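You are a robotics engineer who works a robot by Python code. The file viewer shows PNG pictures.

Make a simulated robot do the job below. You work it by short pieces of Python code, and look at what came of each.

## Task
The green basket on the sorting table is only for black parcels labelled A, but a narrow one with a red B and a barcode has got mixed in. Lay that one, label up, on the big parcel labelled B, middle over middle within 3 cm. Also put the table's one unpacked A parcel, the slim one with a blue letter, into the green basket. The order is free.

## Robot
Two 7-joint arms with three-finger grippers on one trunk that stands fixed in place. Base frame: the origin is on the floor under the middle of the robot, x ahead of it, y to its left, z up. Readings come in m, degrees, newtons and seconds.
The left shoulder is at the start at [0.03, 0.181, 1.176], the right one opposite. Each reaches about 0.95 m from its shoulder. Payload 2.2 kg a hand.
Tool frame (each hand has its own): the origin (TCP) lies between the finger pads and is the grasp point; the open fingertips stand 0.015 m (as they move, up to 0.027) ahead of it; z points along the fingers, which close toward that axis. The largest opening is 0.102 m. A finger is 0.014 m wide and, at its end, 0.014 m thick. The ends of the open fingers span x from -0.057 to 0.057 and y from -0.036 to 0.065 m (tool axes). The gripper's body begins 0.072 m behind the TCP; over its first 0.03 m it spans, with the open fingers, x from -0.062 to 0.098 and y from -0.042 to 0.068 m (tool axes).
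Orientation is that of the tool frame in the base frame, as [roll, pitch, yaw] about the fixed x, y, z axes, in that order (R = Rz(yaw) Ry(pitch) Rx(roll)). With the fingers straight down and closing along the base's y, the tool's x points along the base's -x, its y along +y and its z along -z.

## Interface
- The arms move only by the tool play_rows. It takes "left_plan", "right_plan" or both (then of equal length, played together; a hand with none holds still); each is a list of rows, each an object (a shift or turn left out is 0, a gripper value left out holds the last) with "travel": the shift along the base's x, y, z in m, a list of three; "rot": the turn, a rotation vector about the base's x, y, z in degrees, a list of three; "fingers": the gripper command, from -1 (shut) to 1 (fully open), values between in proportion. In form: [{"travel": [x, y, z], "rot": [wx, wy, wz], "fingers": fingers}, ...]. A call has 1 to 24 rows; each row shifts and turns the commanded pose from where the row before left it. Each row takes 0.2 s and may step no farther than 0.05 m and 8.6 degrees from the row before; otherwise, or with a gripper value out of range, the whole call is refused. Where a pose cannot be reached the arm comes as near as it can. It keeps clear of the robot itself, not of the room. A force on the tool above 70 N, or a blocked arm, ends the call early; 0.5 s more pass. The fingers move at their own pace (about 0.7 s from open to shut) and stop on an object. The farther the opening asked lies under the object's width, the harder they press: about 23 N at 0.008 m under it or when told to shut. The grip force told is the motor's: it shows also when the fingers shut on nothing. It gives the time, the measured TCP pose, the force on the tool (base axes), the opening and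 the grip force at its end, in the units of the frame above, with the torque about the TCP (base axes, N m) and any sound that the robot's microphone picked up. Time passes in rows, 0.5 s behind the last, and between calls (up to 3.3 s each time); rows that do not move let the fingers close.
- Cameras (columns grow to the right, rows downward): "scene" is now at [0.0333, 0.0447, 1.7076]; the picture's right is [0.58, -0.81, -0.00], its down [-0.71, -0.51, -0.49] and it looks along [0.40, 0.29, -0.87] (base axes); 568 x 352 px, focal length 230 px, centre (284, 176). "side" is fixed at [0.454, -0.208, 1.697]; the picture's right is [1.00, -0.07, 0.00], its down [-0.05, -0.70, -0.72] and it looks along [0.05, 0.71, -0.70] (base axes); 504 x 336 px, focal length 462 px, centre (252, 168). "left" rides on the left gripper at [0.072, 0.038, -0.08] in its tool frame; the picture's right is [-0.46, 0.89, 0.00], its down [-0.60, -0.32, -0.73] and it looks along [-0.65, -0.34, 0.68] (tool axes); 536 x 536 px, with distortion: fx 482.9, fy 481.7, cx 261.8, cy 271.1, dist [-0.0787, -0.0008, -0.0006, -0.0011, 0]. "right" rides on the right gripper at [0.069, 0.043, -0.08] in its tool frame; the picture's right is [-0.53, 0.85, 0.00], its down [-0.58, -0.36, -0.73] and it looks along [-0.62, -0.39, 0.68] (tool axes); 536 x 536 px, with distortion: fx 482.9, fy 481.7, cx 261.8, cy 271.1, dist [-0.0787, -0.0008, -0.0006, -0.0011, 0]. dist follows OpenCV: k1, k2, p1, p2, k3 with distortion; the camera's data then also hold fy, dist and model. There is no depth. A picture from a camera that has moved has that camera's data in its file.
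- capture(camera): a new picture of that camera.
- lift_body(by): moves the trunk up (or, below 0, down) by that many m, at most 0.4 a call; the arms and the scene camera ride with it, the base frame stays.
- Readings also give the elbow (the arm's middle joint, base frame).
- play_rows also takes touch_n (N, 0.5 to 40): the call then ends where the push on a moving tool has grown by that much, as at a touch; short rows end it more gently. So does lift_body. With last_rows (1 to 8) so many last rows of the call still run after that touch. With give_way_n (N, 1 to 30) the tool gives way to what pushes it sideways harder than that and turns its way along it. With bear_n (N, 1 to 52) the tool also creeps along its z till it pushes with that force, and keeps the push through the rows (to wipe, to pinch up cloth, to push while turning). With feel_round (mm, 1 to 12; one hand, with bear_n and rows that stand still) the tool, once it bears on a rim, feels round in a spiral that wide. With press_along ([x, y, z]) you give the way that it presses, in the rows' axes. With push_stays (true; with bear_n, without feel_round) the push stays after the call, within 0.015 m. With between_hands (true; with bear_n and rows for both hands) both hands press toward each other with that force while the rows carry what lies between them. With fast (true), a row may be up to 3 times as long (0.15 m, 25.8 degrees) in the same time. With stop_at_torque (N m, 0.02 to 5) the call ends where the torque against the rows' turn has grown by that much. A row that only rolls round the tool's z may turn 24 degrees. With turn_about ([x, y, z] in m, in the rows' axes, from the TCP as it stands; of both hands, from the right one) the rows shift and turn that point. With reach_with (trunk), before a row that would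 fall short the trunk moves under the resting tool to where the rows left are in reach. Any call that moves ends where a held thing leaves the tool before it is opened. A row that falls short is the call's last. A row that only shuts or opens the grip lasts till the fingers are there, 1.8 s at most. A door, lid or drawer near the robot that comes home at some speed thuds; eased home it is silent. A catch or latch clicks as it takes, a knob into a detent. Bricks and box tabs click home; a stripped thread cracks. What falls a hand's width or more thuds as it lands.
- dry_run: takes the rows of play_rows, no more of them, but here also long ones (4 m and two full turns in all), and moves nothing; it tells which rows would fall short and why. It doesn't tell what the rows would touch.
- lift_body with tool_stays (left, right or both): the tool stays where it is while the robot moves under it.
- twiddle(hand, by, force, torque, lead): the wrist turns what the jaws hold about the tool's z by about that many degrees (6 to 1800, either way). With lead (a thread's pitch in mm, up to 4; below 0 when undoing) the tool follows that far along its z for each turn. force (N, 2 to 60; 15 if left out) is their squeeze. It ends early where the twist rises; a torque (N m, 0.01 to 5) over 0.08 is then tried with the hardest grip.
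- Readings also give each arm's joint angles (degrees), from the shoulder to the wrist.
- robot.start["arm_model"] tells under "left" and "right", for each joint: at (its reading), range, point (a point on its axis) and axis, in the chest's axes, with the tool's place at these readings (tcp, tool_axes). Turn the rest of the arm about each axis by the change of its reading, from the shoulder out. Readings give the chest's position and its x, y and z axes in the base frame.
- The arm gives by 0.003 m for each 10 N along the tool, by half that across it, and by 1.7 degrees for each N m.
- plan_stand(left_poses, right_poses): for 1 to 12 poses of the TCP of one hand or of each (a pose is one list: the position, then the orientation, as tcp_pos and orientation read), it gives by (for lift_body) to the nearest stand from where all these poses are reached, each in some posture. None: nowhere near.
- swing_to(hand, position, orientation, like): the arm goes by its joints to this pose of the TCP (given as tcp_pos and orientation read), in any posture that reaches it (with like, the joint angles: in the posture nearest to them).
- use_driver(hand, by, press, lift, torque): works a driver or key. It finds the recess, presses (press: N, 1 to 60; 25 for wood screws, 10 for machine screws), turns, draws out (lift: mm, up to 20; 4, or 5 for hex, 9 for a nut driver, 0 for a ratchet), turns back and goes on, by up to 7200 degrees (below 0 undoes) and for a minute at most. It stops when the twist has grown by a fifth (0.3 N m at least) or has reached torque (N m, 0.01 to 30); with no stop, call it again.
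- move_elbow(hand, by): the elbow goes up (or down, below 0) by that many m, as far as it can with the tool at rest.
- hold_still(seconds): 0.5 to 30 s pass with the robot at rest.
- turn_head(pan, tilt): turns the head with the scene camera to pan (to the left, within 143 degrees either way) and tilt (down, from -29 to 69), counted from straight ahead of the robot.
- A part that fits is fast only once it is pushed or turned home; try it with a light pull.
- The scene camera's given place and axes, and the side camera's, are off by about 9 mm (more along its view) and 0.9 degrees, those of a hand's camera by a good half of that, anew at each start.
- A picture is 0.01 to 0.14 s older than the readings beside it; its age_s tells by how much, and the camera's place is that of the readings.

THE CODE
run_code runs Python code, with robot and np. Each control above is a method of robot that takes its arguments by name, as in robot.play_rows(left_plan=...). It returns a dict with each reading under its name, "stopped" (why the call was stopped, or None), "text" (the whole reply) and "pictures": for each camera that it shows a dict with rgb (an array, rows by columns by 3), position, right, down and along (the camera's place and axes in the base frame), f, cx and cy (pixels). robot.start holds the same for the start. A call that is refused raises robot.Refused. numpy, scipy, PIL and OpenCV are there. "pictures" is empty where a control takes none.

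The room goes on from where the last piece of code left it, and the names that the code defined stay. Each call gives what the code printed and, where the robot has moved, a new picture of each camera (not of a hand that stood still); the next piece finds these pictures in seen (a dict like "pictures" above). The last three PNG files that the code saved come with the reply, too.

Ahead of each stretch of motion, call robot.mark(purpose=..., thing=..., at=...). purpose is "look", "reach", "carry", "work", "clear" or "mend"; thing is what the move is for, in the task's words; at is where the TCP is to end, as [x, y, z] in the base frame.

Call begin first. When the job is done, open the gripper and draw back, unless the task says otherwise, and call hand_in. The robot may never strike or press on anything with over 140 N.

Request:
begin()

```text
The code runs in /workdir/runs/start0.
time: 0.0
left_tcp_pos: [0.4364, 0.4526, 1.1597]
left_orientation: [-180.0, -0.1, -180.0]
left_contact_force: [-0.6, 0.2, 0.4]
left_wrist_torque: [0.02, 0.0, -0.01]
left_opening: 0.1
left_grip_force: 0.1
left_joint angles: [24.0, 3.3, 12.8, 90.5, -20.0, 66.2, -17.1]
left_elbow: [0.1199, 0.3431, 1.4964]
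right_tcp_pos: [0.495, 0.0071, 1.0986]
right_orientation: [-180.0, -0.2, 179.9]
right_contact_force: [0.4, -0.6, -0.3]
right_wrist_torque: [-0.04, -0.01, 0.0]
right_opening: 0.0995
right_grip_force: 0.0
right_joint angles: [-26.3, 28.6, 10.0, 94.3, -21.3, 58.0, 39.4]
right_elbow: [0.2414, -0.1787, 1.4797]
trunk travel left (down, up): [-0.26, 0.28]
chest position: [0.0026, 0.0019, 1.1749]
chest axes: [[1.0, 0.0, -0.0027], [0.0, 1.0, -0.0014], [0.0027, 0.0014, 1.0]]
head pan, tilt: [35.7, 60.5]
at 0 s; pictures: scene, right, left, side
```

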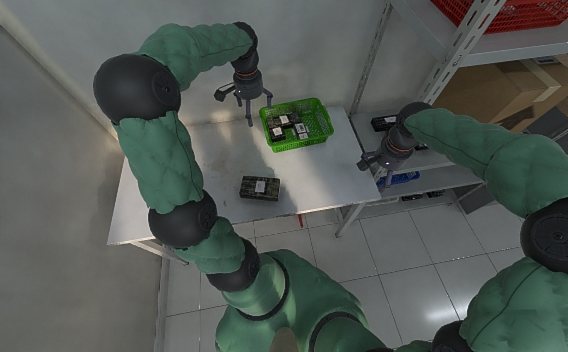

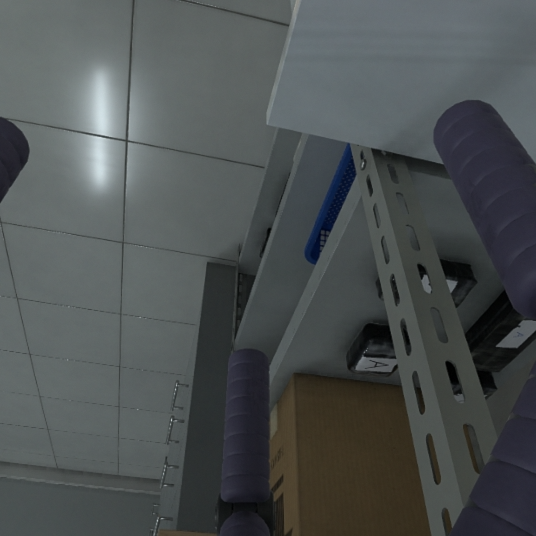

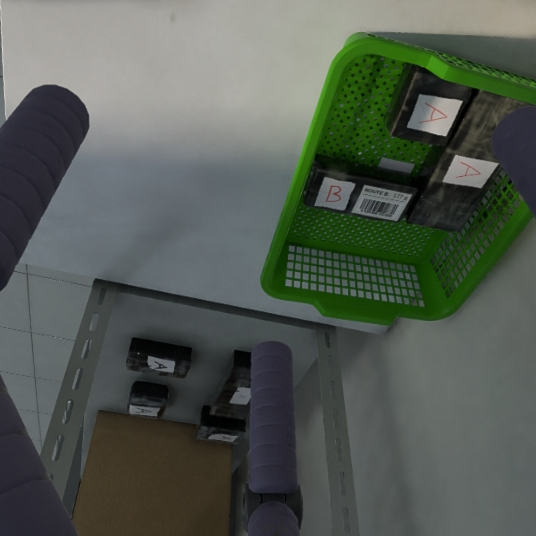

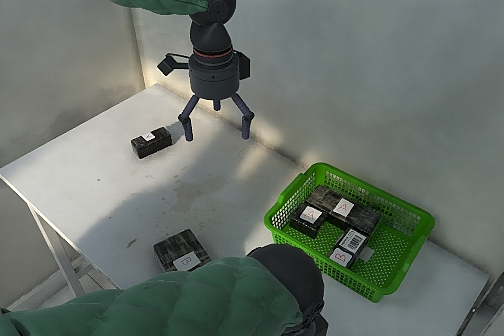

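```python
from PIL import Image
import cv2
P=robot.start['pictures']
for k,v in P.items():
    print(k,{a:(b if a!='rgb' else b.shape) for a,b in v.items()})
print({k:v for k,v in robot.start.items() if k not in('pictures','text')})
def crop(pic,box,s,name):
    im=Image.fromarray(pic['rgb']).crop(box)
    im=im.resize((im.width*s,im.height*s),Image.BICUBIC); im.save(name)
crop(P['scene'],(200,80,380,220),6,'a.png')
crop(P['side'],(240,140,460,320),5,'b.png')
crop(P['side'],(100,100,240,290),5,'c.png')
```

```text
scene {'position': array([0.0333, 0.0447, 1.7076]), 'right': array([ 5.842e-01, -8.116e-01, -5.000e-04]), 'down': array([-0.7075, -0.509 , -0.4903]), 'along': array([ 0.3977,  0.2867, -0.8716]), 'f': 229.7, 'cx': 284.0, 'cy': 176.0, 'age_s': 0.046, 'rgb': (352, 568, 3)}
right {'position': array([0.4264, 0.0518, 1.1788]), 'right': array([ 0.5348,  0.8449, -0.0017]), 'down': array([ 0.5769, -0.3637,  0.7314]), 'along': array([ 0.6173, -0.3921, -0.682 ]), 'f': 482.9, 'cx': 261.8, 'cy': 271.1, 'fy': 481.7, 'dist': array([-0.0787, -0.0008, -0.0006, -0.0011,  0.    ]), 'model': 'radial', 'age_s': 0.046, 'rgb': (536, 536, 3)}
left {'position': array([0.3646, 0.4905, 1.2383]), 'right': array([ 0.4648,  0.8854, -0.0018]), 'down': array([ 0.6064, -0.3168,  0.7293]), 'along': array([ 0.6451, -0.3401, -0.6842]), 'f': 482.9, 'cx': 261.8, 'cy': 271.1, 'fy': 481.7, 'dist': array([-0.0787, -0.0008, -0.0006, -0.0011,  0.    ]), 'model': 'radial', 'age_s': 0.037, 'rgb': (536, 536, 3)}
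side {'position': array([ 0.454, -0.208,  1.697]), 'right': array([ 0.9977, -0.0676,  0.    ]), 'down': array([-0.0472, -0.6965, -0.716 ]), 'along': array([ 0.0484,  0.7144, -0.6981]), 'f': 461.6, 'cx': 252.0, 'cy': 168.0, 'age_s': 0.047, 'rgb': (336, 504, 3)}
{'stopped': None, 'time': 0.0, 'left_tcp_pos': [0.4364, 0.4526, 1.1597], 'left_orientation': [-180.0, -0.1, -180.0], 'left_contact_force': [-0.6, 0.2, 0.4], 'left_wrist_torque': [0.02, 0.0, -0.01], 'left_opening': 0.1, 'left_grip_force': 0.1, 'left_joint angles': [24.0, 3.3, 12.8, 90.5, -20.0, 66.2, -17.1], 'left_elbow': [0.1199, 0.3431, 1.4964], 'right_tcp_pos': [0.495, 0.0071, 1.0986], 'right_orientation': [-180.0, -0.2, 179.9], 'right_contact_force': [0.4, -0.6, -0.3], 'right_wrist_torque': [-0.04, -0.01, 0.0], 'right_opening': 0.0995, 'right_grip_force': 0.0, 'right_joint angles': [-26.3, 28.6, 10.0, 94.3, -21.3, 58.0, 39.4], 'right_elbow': [0.2414, -0.1787, 1.4797], 'trunk travel left (down, up)': [-0.26, 0.28], 'chest position': [0.0026, 0.0019, 1.1749], 'chest axes': [[1.0, 0.0, -0.0027], [0.0, 1.0, -0.0014], [0.0027, 0.0014, 1.0]], 'head pan, tilt': [35.7, 60.5], 'arm_model': {'left': {'at': [24.03, 3.27, 12.79, 90.5, -19.99, 66.21, -17.07], 'range': [[-129.0, 129.0], [-84.0, 118.0], [-26.0, 95.0], [2.0, 147.0], [-164.0, 164.0], [-115.0, 115.0], [-172.0, 172.0]], 'point': [[0.0272, 0.1224, -0.1558], [0.0268, 0.1796, 0.0017], [0.0361, 0.2475, 0.1759], [0.1163, 0.3392, 0.323], [0.2231, 0.3856, 0.3116], [0.4291, 0.4489, 0.2179], [0.4294, 0.449, 0.1479]], 'axis': [[-0.0026, 0.3416, 0.9399], [-0.4063, 0.8584, -0.3131], [-0.4063, 0.8584, -0.3131], [-0.4063, 0.8584, -0.3131], [-0.8765, -0.2694, 0.3989], [-0.2936, 0.9559, 0.0004], [-0.0045, -0.0018, 1.0]], 'slides': [False, False, False, False, False, False, False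], 'tcp': [0.4301, 0.4493, -0.0106], 'tool_axes': [[-1.0, 0.0, -0.0045], [0.0, 1.0, 0.0018], [0.0045, 0.0018, -1.0]]}, 'right': {'at': [-26.32, 28.62, 9.97, 94.33, -21.28, 58.02, 39.39], 'range': [[-129.0, 129.0], [-84.0, 118.0], [-26.0, 95.0], [2.0, 147.0], [-164.0, 164.0], [-115.0, 115.0], [-172.0, 172.0]], 'point': [[0.0272, -0.1252, -0.1561], [0.0268, -0.1829, 0.0012], [0.1067, -0.2021, 0.1694], [0.2376, -0.1833, 0.3072], [0.3335, -0.1225, 0.2792], [0.4881, 0.0042, 0.1556], [0.4884, 0.0043, 0.0856]], 'axis': [[0.0026, 0.3442, -0.9389], [-0.4442, 0.8416, 0.3073], [-0.4442, 0.8416, 0.3073], [-0.4442, 0.8416, 0.3073], [0.6579, 0.5392, -0.5258], [-0.6347, 0.7728, -0.0015], [0.0044, 0.0017, -1.0]], 'slides': [False, False, False, False, False, False, False], 'tcp': [0.4891, 0.0046, -0.0729], 'tool_axes': [[-1.0, 0.0, -0.0044], [0.0, 1.0, 0.0017], [0.0044, 0.0017, -1.0]]}}}
at 0 s; pictures: a.png, b.png, c.png
```

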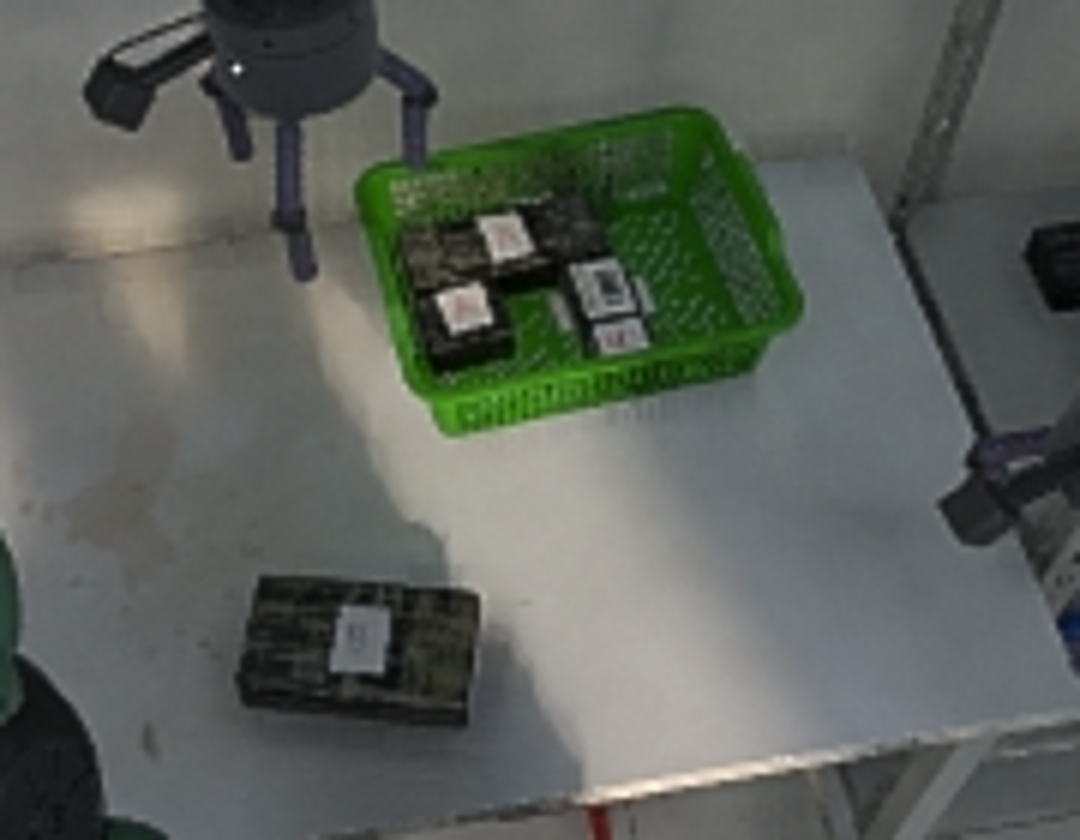

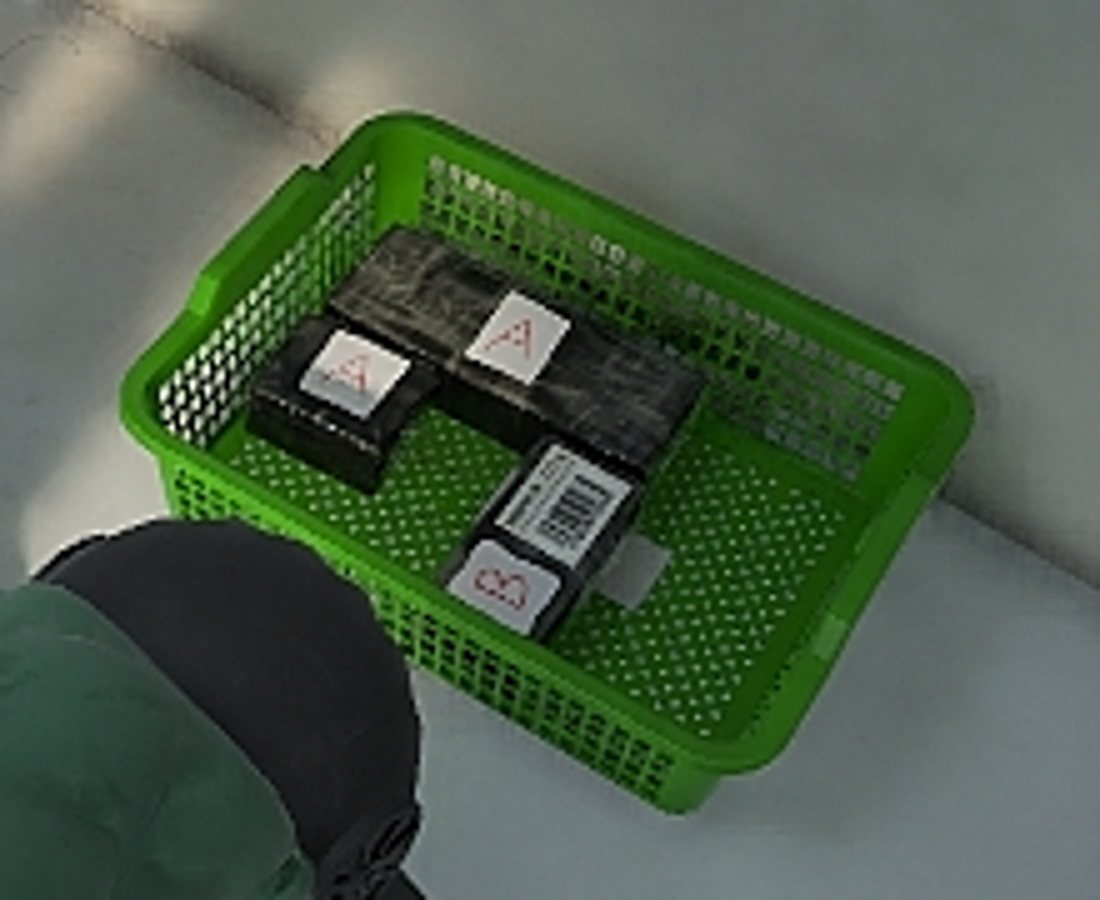

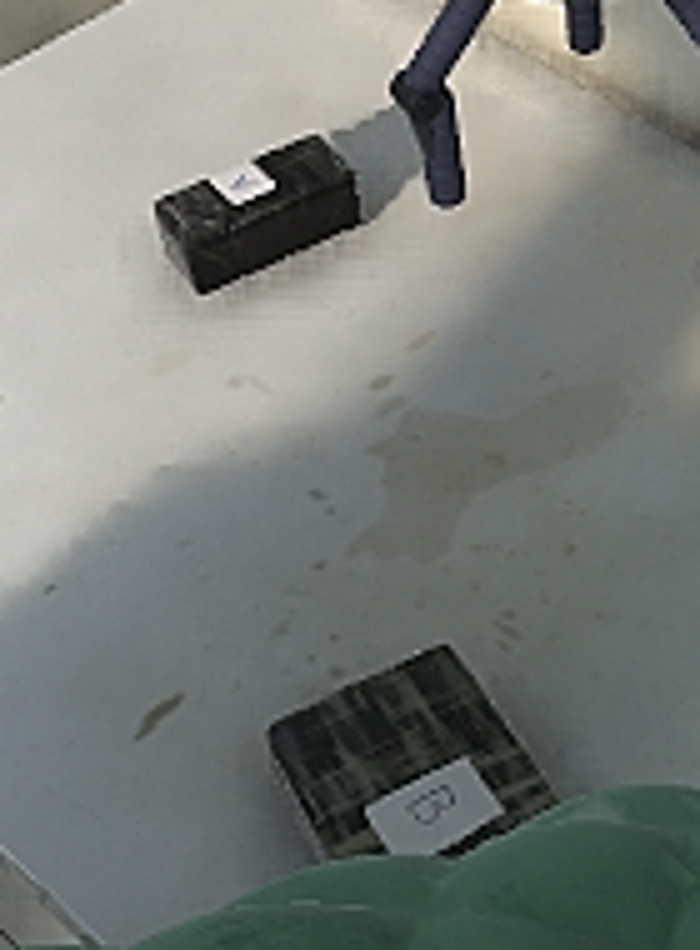

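```python
def avgcap(cam,n=6):
    ims=[];
    for i in range(n):
        r=robot.capture(camera=cam); p=r['pictures'][cam]; ims.append(p['rgb'].astype(float))
    p=dict(p); p['rgb']=np.clip(np.mean(ims,0),0,255).astype(np.uint8); return p
S0={c:avgcap(c) for c in ['scene','side','left']}
def ray(p,u,v):
    if 'dist' in p:
        K=np.array([[p['f'],0,p['cx']],[0,p['fy'],p['cy']],[0,0,1]])
        x,y=cv2.undistortPoints(np.array([[[u,v]]],float),K,np.array(p['dist']))[0,0]
    else: x,y=(u-p['cx'])/p['f'],(v-p['cy'])/p['f']
    d=np.array(p['along'])+x*np.array(p['right'])+y*np.array(p['down'])
    return np.array(p['position']),d/np.linalg.norm(d)
def onz(p,u,v,z):
    o,d=ray(p,u,v); return o+d*(z-o[2])/d[2]
def proj(p,X):
    X=np.atleast_2d(X)-p['position']
    c=np.stack([X@p['right'],X@p['down'],X@p['along']],1)
    K=np.array([[p['f'],0,p['cx']],[0,p.get('fy',p['f']),p['cy']],[0,0,1]])
    return cv2.projectPoints(c,np.zeros(3),np.zeros(3),K,np.array(p.get('dist',np.zeros(5)),float))[0][:,0]
def tri(*obs):
    A=np.zeros((3,3));b=np.zeros(3);R=[]
    for p,u,v in obs:
        o,d=ray(p,u,v);M=np.eye(3)-np.outer(d,d);A+=M;b+=M@o;R.append((o,M))
    X=np.linalg.solve(A,b)
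    return X.round(4),[round(float(np.linalg.norm(M@(X-o))),4) for o,M in R]
from PIL import ImageDraw
def gcrop(pic,box,s,name,step=10,gain=1.0,gam=0.7,pts=None):
    a=(np.clip((pic['rgb']/255.*gain),0,1)**gam*255).astype(np.uint8)
    im=Image.fromarray(a).crop(box)
    im=im.resize((im.width*s,im.height*s),Image.BICUBIC)
    d=ImageDraw.Draw(im)
    for u in range((box[0]//step+1)*step,box[2],step):
        x=(u-box[0]+.5)*s; d.line([x,0,x,8],fill='yellow'); d.text((x+2,8),str(u),fill='yellow')
        for v in range((box[1]//step+1)*step,box[3],step):
            y=(v-box[1]+.5)*s; d.ellipse([x-1,y-1,x+1,y+1],fill='cyan')
    for v in range((box[1]//step+1)*step,box[3],step):
        y=(v-box[1]+.5)*s; d.line([0,y,8,y],fill='yellow'); d.text((10,y-5),str(v),fill='yellow')
    if pts is not None:
        for poly in pts:
            q=[((u-box[0]+.5)*s,(v-box[1]+.5)*s) for u,v in poly]
            if len(q)>1: d.line(q,fill='red',width=1)
            else: d.ellipse([q[0][0]-3,q[0][1]-3,q[0][0]+3,q[0][1]+3],outline='red')
    im.save(name)
gcrop(S0['left'],(250,20,536,340),4,'a.png',20)
gcrop(S0['side'],(255,150,445,310),6,'b.png')
gcrop(S0['scene'],(230,90,345,210),9,'c.png')
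```

```text
at 0 s; pictures: a.png, b.png, c.png
```

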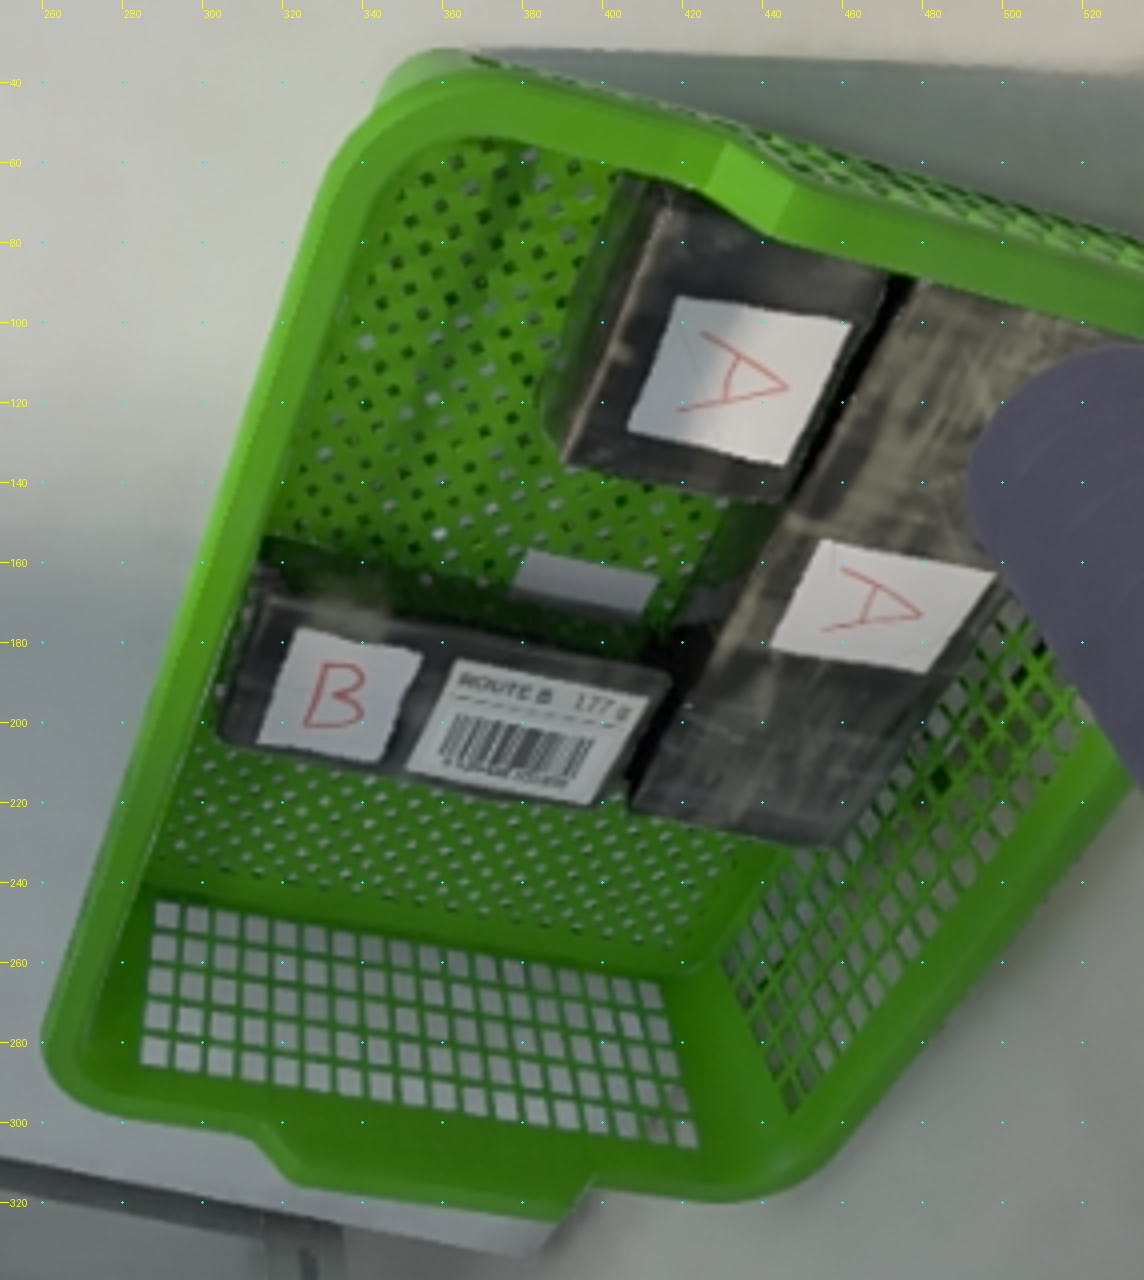

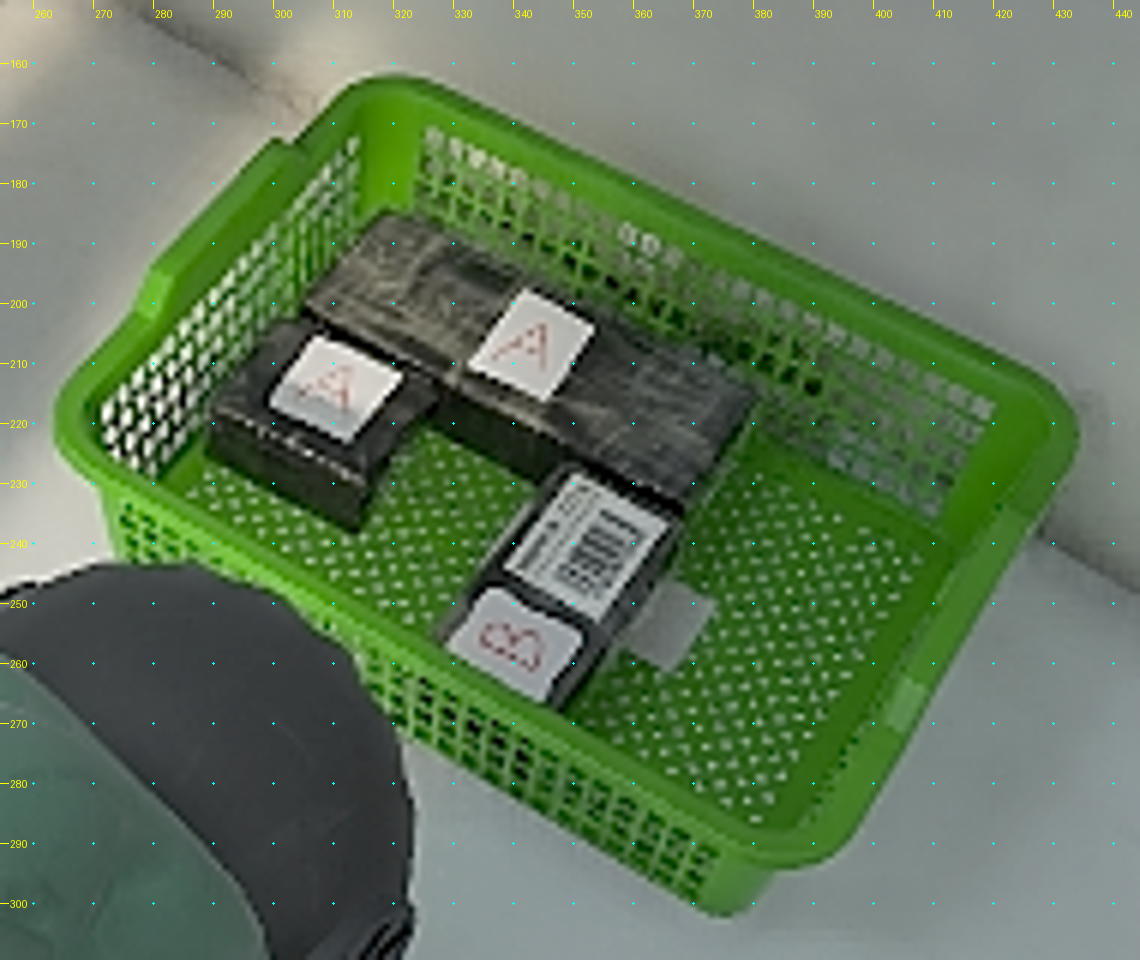

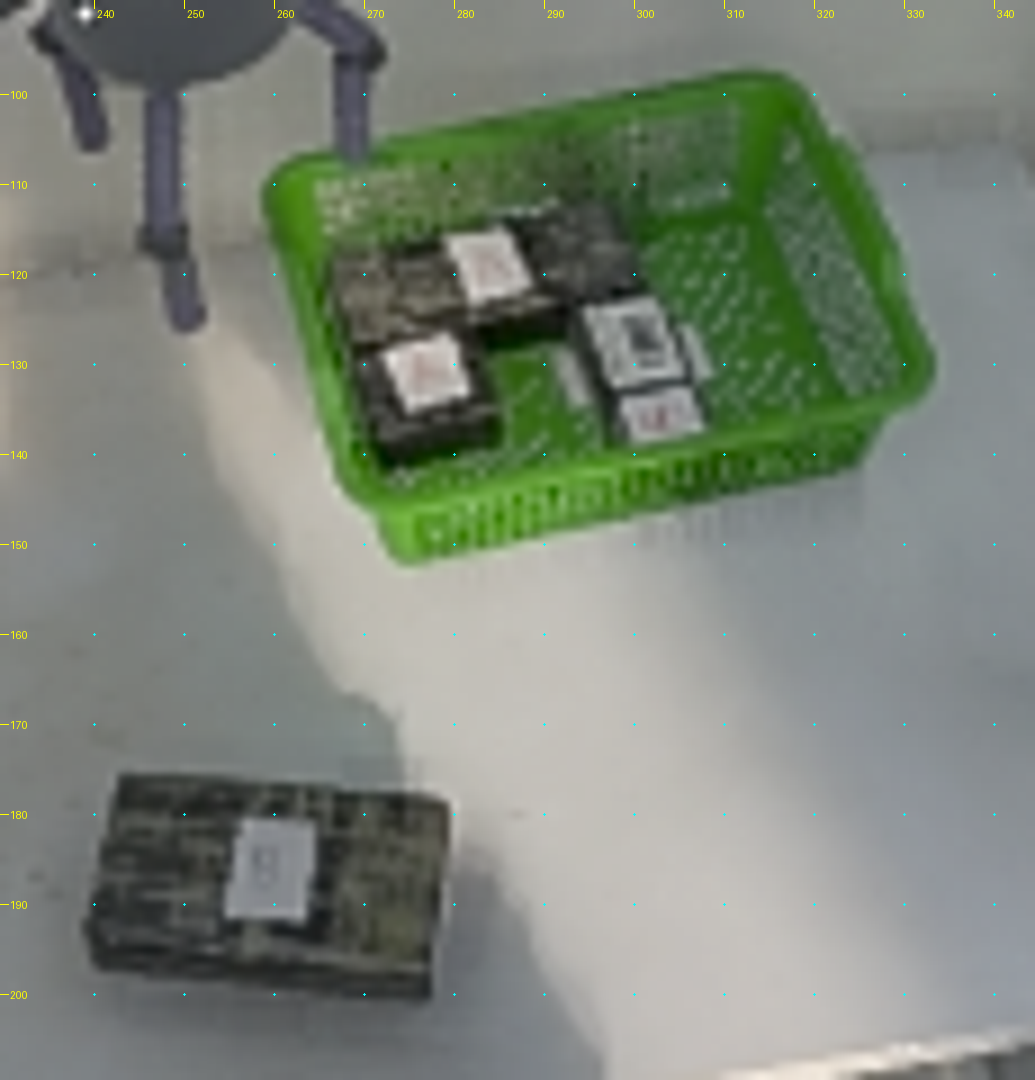

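```python
def cv(box,s): return lambda x,y:(box[0]+x/s-.5,box[1]+y/s-.5)
L=cv((250,20),4);Sd=cv((255,150),6);Sc=cv((230,90),9)
C={'bc1':((458,659),(503,567),(610,386)),'bc2':((650,697),(572,473),(582,305)),'bc3':((589,804),(671,519),(654,296)),'bc4':((406,767),(600,619),(684,374)),
'a1':((852,322),(315,334),(381,347)),'a2':((785,465),(403,373),(452,333)),'a3':((628,428),(347,441),(472,394)),'a4':((677,296),(269,402),(402,411)),
'l1':((822,540),(468,362),(469,304)),'l2':((995,574),(529,290),(445,235)),'l3':((926,672),(595,322),(503,226)),'l4':((770,646),(545,401),(532,286))}
for k,(l,s,c) in C.items():
    a=(S0['left'],*L(*l));b=(S0['side'],*Sd(*s));d=(S0['scene'],*Sc(*c))
    print(k,tri(a,b,d),tri(a,b),tri(b,d))
gcrop(S0['side'],(120,80,270,170),7,'a.png')
gcrop(S0['side'],(140,215,230,290),10,'b.png')
gcrop(S0['scene'],(90,50,400,260),4,'c.png',20)
```

```text
bc1 (array([0.7038, 0.4404, 0.7946]), [0.0042, 0.0015, 0.0056]) (array([0.7052, 0.4395, 0.7981]), [0.001, 0.001]) (array([0.7068, 0.4462, 0.7839]), [0.0025, 0.0025])
bc2 (array([0.7417, 0.4856, 0.796 ]), [0.0035, 0.0011, 0.0044]) (array([0.7429, 0.4843, 0.7983]), [0.0011, 0.0011]) (array([0.7453, 0.4918, 0.7856]), [0.0011, 0.0011])
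bc3 (array([0.7753, 0.4582, 0.7944]), [0.0031, 0.003, 0.0058]) (array([0.7766, 0.4576, 0.7978]), [0.0003, 0.0003]) (array([0.7797, 0.4644, 0.7836]), [0.0035, 0.0035])
bc4 (array([0.7367, 0.4129, 0.793 ]), [0.0034, 0.0024, 0.0055]) (array([0.7379, 0.4128, 0.7965]), [0.0002, 0.0002]) (array([0.7392, 0.417 , 0.7847]), [0.0034, 0.0034])
a1 (array([0.6466, 0.5612, 0.8005]), [0.004, 0.002, 0.0056]) (array([0.6475, 0.5599, 0.8053]), [0.0007, 0.0007]) (array([0.6479, 0.5664, 0.7926]), [0.0031, 0.0031])
a2 (array([0.6801, 0.5367, 0.7994]), [0.0038, 0.003, 0.0064]) (array([0.681 , 0.5363, 0.8043]), [0.0003, 0.0003]) (array([0.6811, 0.5404, 0.793 ]), [0.0043, 0.0043])
a3 (array([0.6514, 0.5025, 0.7982]), [0.0044, 0.0031, 0.0068]) (array([0.6522, 0.5026, 0.8037]), [0.0008, 0.0008]) (array([0.651 , 0.5043, 0.7938]), [0.0047, 0.0047])
a4 (array([0.6206, 0.5251, 0.7986]), [0.0053, 0.0037, 0.0082]) (array([0.6222, 0.5233, 0.8055]), [0.0002, 0.0002]) (array([0.623 , 0.5335, 0.786 ]), [0.0049, 0.0049])
l1 (array([0.7075, 0.5418, 0.798 ]), [0.0048, 0.004, 0.0084]) (array([0.7092, 0.5404, 0.8038]), [0.0002, 0.0002]) (array([0.7118, 0.5509, 0.7843]), [0.0052, 0.0052])
l2 (array([0.7428, 0.584 , 0.796 ]), [0.0043, 0.0033, 0.0071]) (array([0.7444, 0.5819, 0.8005]), [0.0003, 0.0003]) (array([0.7488, 0.5953, 0.7809]), [0.0035, 0.0035])
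l3 (array([0.7659, 0.5595, 0.7996]), [0.0036, 0.0038, 0.0069]) (array([0.7673, 0.5584, 0.8039]), [0.0007, 0.0007]) (array([0.771 , 0.5683, 0.7872]), [0.0043, 0.0043])
l4 (array([0.7374, 0.5201, 0.7977]), [0.0039, 0.0023, 0.006]) (array([0.7385, 0.5197, 0.8017]), [0.0006, 0.0006]) (array([0.7395, 0.5245, 0.7897]), [0.0037, 0.0037])
at 0 s; pictures: a.png, b.png, c.png
```

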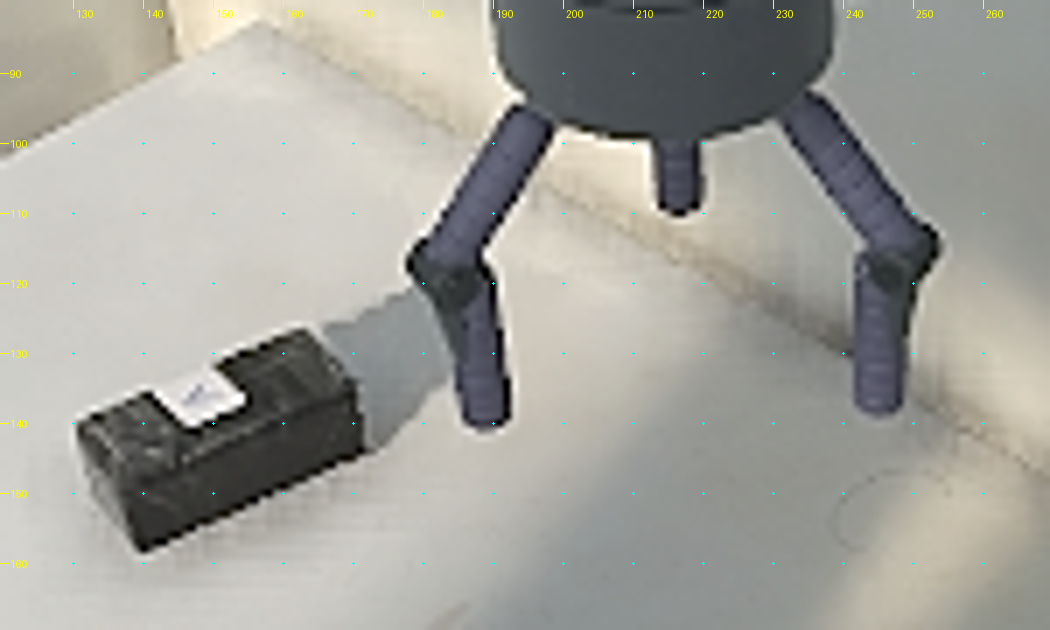

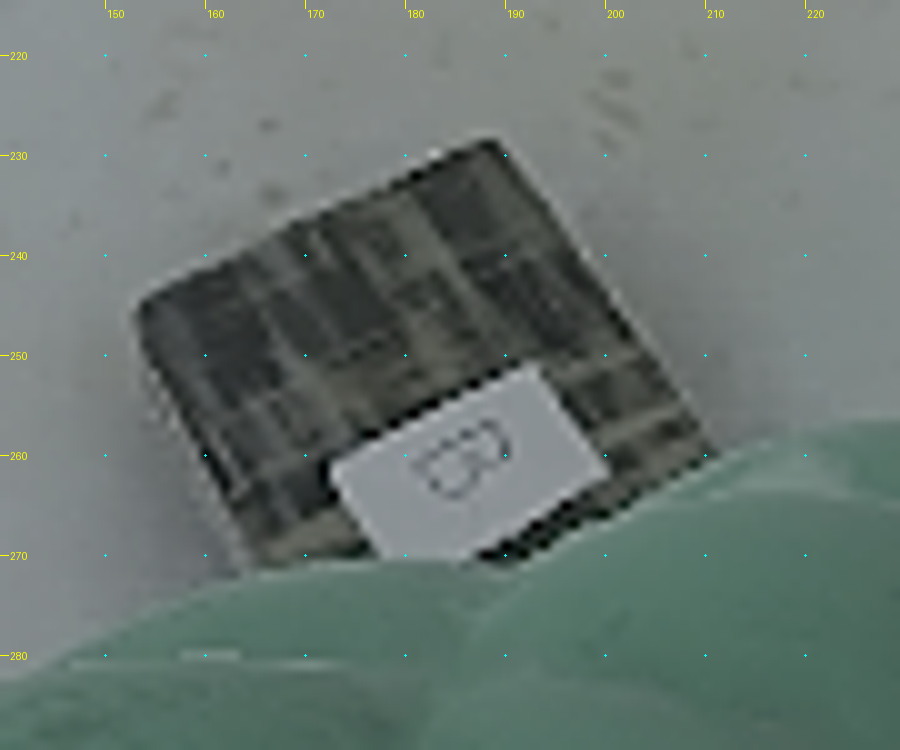

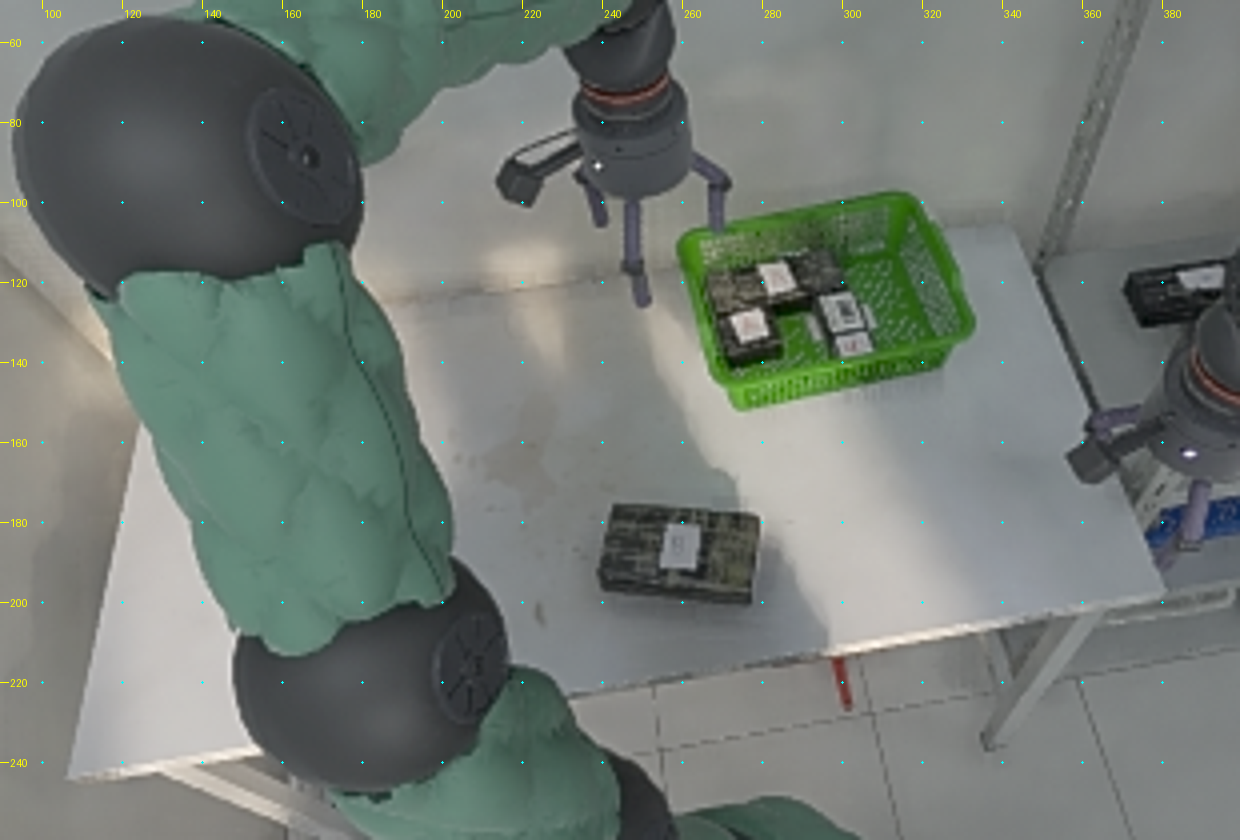

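```python
np.set_printoptions(precision=4,suppress=True)
Sb=cv((140,215),10);Sa=cv((120,80),7);Sc2=cv((90,50),4)
print('bigB')
for s,c in [((495,137),(120,771)),((133,306),(86,930)),((532,364),(238,817)),((329,463),(224,917)),((611,468),(318,820))]:
    print(tri((S0['side'],*Sb(*s)),(S0['scene'],*Sc(*c))))
print('table corner',tri((S0['side'],-2,171),(S0['scene'],*Sc2(67,779))))
print('stain',tri((S0['side'],100+160/5-.5,100+717/5-.5),(S0['scene'],*Sc2(540,613))))
for z in (0.79,0.80):
    print('z',z)
    B=np.array([onz(S0['left'],*L(*q),z) for q in [(265,592),(672,677),(607,812),(216,742)]]);print('narrowB',B,B.mean(0),np.linalg.norm(B-np.roll(B,-1,0),axis=1),np.degrees(np.arctan2(*(B[1]-B[0]+B[2]-B[3])[1::-1])))
    B=np.array([onz(S0['scene'],*Sc(*q),z) for q in [(120,771),(451,799),(435,968),(86,932)]]);print('bigB',B,B.mean(0),np.linalg.norm(B-np.roll(B,-1,0),axis=1),np.degrees(np.arctan2(*(B[1]-B[0]+B[2]-B[3])[1::-1])))
    B=np.array([onz(S0['side'],*Sa(*q),z) for q in [(75,420),(305,326),(358,383),(128,484)]]);print('slimA',B,B.mean(0),np.linalg.norm(B-np.roll(B,-1,0),axis=1),np.degrees(np.arctan2(*(B[1]-B[0]+B[2]-B[3])[1::-1])))
for z in (0.74,0.75,0.76): print(onz(S0['side'],*Sa(141,555),z),onz(S0['side'],*Sa(367,452),z))
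```

```text
bigB
(array([0.3453, 0.503 , 0.7999]), [0.0055, 0.0055])
(array([0.2642, 0.4514, 0.8113]), [0.0037, 0.0037])
(array([0.3571, 0.4344, 0.8035]), [0.0036, 0.0036])
(array([0.3108, 0.4059, 0.8064]), [0.0056, 0.0056])
(array([0.3763, 0.3984, 0.8113]), [0.004, 0.004])
table corner (array([-0.204 ,  0.7557,  0.7772]), [0.0117, 0.0117])
stain (array([0.2018, 0.4918, 0.7693]), [0.005, 0.005])
z 0.79
narrowB [[0.6661 0.3988 0.79  ]
 [0.7472 0.4924 0.79  ]
 [0.7892 0.4609 0.79  ]
 [0.7085 0.3649 0.79  ]] [0.7278 0.4293 0.79  ] [0.1238 0.0526 0.1255 0.0543] 49.545222992270425
bigB [[0.3451 0.5026 0.79  ]
 [0.4306 0.3558 0.79  ]
 [0.3508 0.3068 0.79  ]
 [0.2666 0.4568 0.79  ]] [0.3483 0.4055 0.79  ] [0.1699 0.0936 0.172  0.0909] -60.23017448493053
slimA [[0.1601 0.8673 0.79  ]
 [0.2541 0.9248 0.79  ]
 [0.2798 0.8839 0.79  ]
 [0.1872 0.8243 0.79  ]] [0.2203 0.8751 0.79  ] [0.1102 0.0484 0.1101 0.0509] 32.11036826405603
z 0.8
narrowB [[0.6594 0.4008 0.8   ]
 [0.7386 0.4924 0.8   ]
 [0.7798 0.4616 0.8   ]
 [0.7009 0.3677 0.8   ]] [0.7197 0.4306 0.8   ] [0.1211 0.0514 0.1227 0.0531] 49.54522299227043
bigB [[0.3417 0.4976 0.8   ]
 [0.4263 0.3524 0.8   ]
 [0.3474 0.304  0.8   ]
 [0.2641 0.4523 0.8   ]] [0.3449 0.4016 0.8   ] [0.168  0.0926 0.1701 0.0899] -60.23017448493055
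slimA [[0.1633 0.8555 0.8   ]
 [0.2563 0.9123 0.8   ]
 [0.2818 0.8718 0.8   ]
 [0.1902 0.8129 0.8   ]] [0.2229 0.8631 0.8   ] [0.109  0.0479 0.1089 0.0504] 32.110368264056014
[0.1832 0.8343 0.74  ] [0.277  0.8956 0.74  ]
[0.186  0.8234 0.75  ] [0.2789 0.8841 0.75  ]
[0.1888 0.8125 0.76  ] [0.2807 0.8725 0.76  ]
at 0 s; pictures: none, as the robot has not moved
```

```python
from scipy.spatial.transform import Rotation as Rot
def pose(r,h='left'): return np.array(r[h+'_tcp_pos']),Rot.from_euler('xyz',r[h+'_orientation'],degrees=True).as_matrix()
p0,R0=pose(robot.start)
tips=np.array([[0,0.058,0.015],[0.05,-0.029,0.015],[-0.05,-0.029,0.015]])
for c in S0: print(c,proj(S0[c],p0+tips@R0.T))
print([Sa(*q) for q in [(678,208),(485,424),(880,408)]],[Sc(*q) for q in [(92,146),(186,326),(352,156)]])
for l,s in [((728,141),(135,305)),((703,191),(157,318)),((797,180),(153,265)),((770,233),(175,280))]:
    print(tri((S0['left'],*L(*l)),(S0['side'],*Sd(*s))))
def Rtool(xdeg,lean=0,leandir=None):
    a=np.radians(xdeg);x=np.array([np.cos(a),np.sin(a),0]);z=np.array([0,0,-1.]);R=np.stack([x,np.cross(z,x),z],1)
    if lean:
        b=np.radians(xdeg if leandir is None else leandir);d=np.array([np.cos(b),np.sin(b),0])
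        R=Rot.from_rotvec(np.cross(z,d)*np.radians(lean)).as_matrix()@R
    return R
def eul(R): return Rot.from_matrix(R).as_euler('xyz',degrees=True)
for lean in (0,3,6,10,15):
    for nm,ps in [('B',[[0.725,0.425,0.78,*eul(Rtool(49.5,lean))]]),('A',[[0.22,0.865,0.78,*eul(Rtool(212,lean,32))]])]:
        r=robot.plan_stand(left_poses=[[float(x) for x in q] for q in ps]);print(lean,nm,r['text'][:250])
def rect(pic,z,c,ang,w,h,res=0.0005):
    a=np.radians(ang);ex=np.array([np.cos(a),np.sin(a),0]);ey=np.array([-np.sin(a),np.cos(a),0])
    xs=np.arange(-w/2,w/2,res);ys=np.arange(h/2,-h/2,-res);X,Y=np.meshgrid(xs,ys)
    W=np.array([c[0],c[1],z])+X[...,None]*ex+Y[...,None]*ey
    uv=proj(pic,W.reshape(-1,3)).reshape(*X.shape,2).astype(np.float32)
    im=cv2.remap(pic['rgb'],uv[...,0],uv[...,1],cv2.INTER_CUBIC)
    im=((im/255.)**0.7*255).astype(np.uint8)
    im=Image.fromarray(im);d=ImageDraw.Draw(im)
    for gx in np.arange(-0.3,0.301,0.02):
        for gy in np.arange(-0.3,0.301,0.02):
            x=(gx+w/2)/res;y=(h/2-gy)/res;d.ellipse([x-1,y-1,x+1,y+1],fill='red' if abs(gx)<1e-6 or abs(gy)<1e-6 else 'cyan')
        d.text(((gx+w/2)/res,0),'%d'%round(gx*100),fill='yellow');d.text((0,(h/2-gx)/res),'%d'%round(gx*100),fill='yellow')
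    return np.array(im)
Image.fromarray(np.vstack([np.hstack([rect(S0[c],z,(0.72,0.43),-40.5,0.46,0.44,0.0008) for c in ('left','side','scene')]) for z in (0.85,0.87)])).save('a.png')
gcrop(S0['left'],(0,0,536,536),2,'b.png',50,pts=[[q] for q in proj(S0['left'],p0+tips@R0.T)])
```

```text
scene [[242.3151 103.8756]
 [252.6418 124.2232]
 [271.4624 106.0522]]
side [[217.993  114.429 ]
 [190.9844 145.1077]
 [246.2758 142.7133]]
left [[494.5437 130.1879]
 [ 33.1998 113.647 ]
 [254.6081 348.7068]]
[(216.35714285714286, 109.21428571428572), (188.78571428571428, 140.07142857142856), (245.21428571428572, 137.78571428571428)] [(239.72222222222223, 105.72222222222223), (250.16666666666666, 125.72222222222223), (268.6111111111111, 106.83333333333333)]
(array([0.5657, 0.5382, 0.8534]), [0.0001, 0.0001])
(array([0.5739, 0.5309, 0.8531]), [0.0001, 0.0001])
(array([0.5731, 0.5472, 0.8666]), [0.0006, 0.0006])
(array([0.5816, 0.5396, 0.8658]), [0.0001, 0.0001])
0 B by: None
0 A by: None
3 B by: None
3 A by: None
6 B by: None
6 A by: None
10 B by: None
10 A by: -0.1
15 B by: -0.2
15 A by: -0.1
at 0 s; pictures: scene, side, a.png, b.png
```

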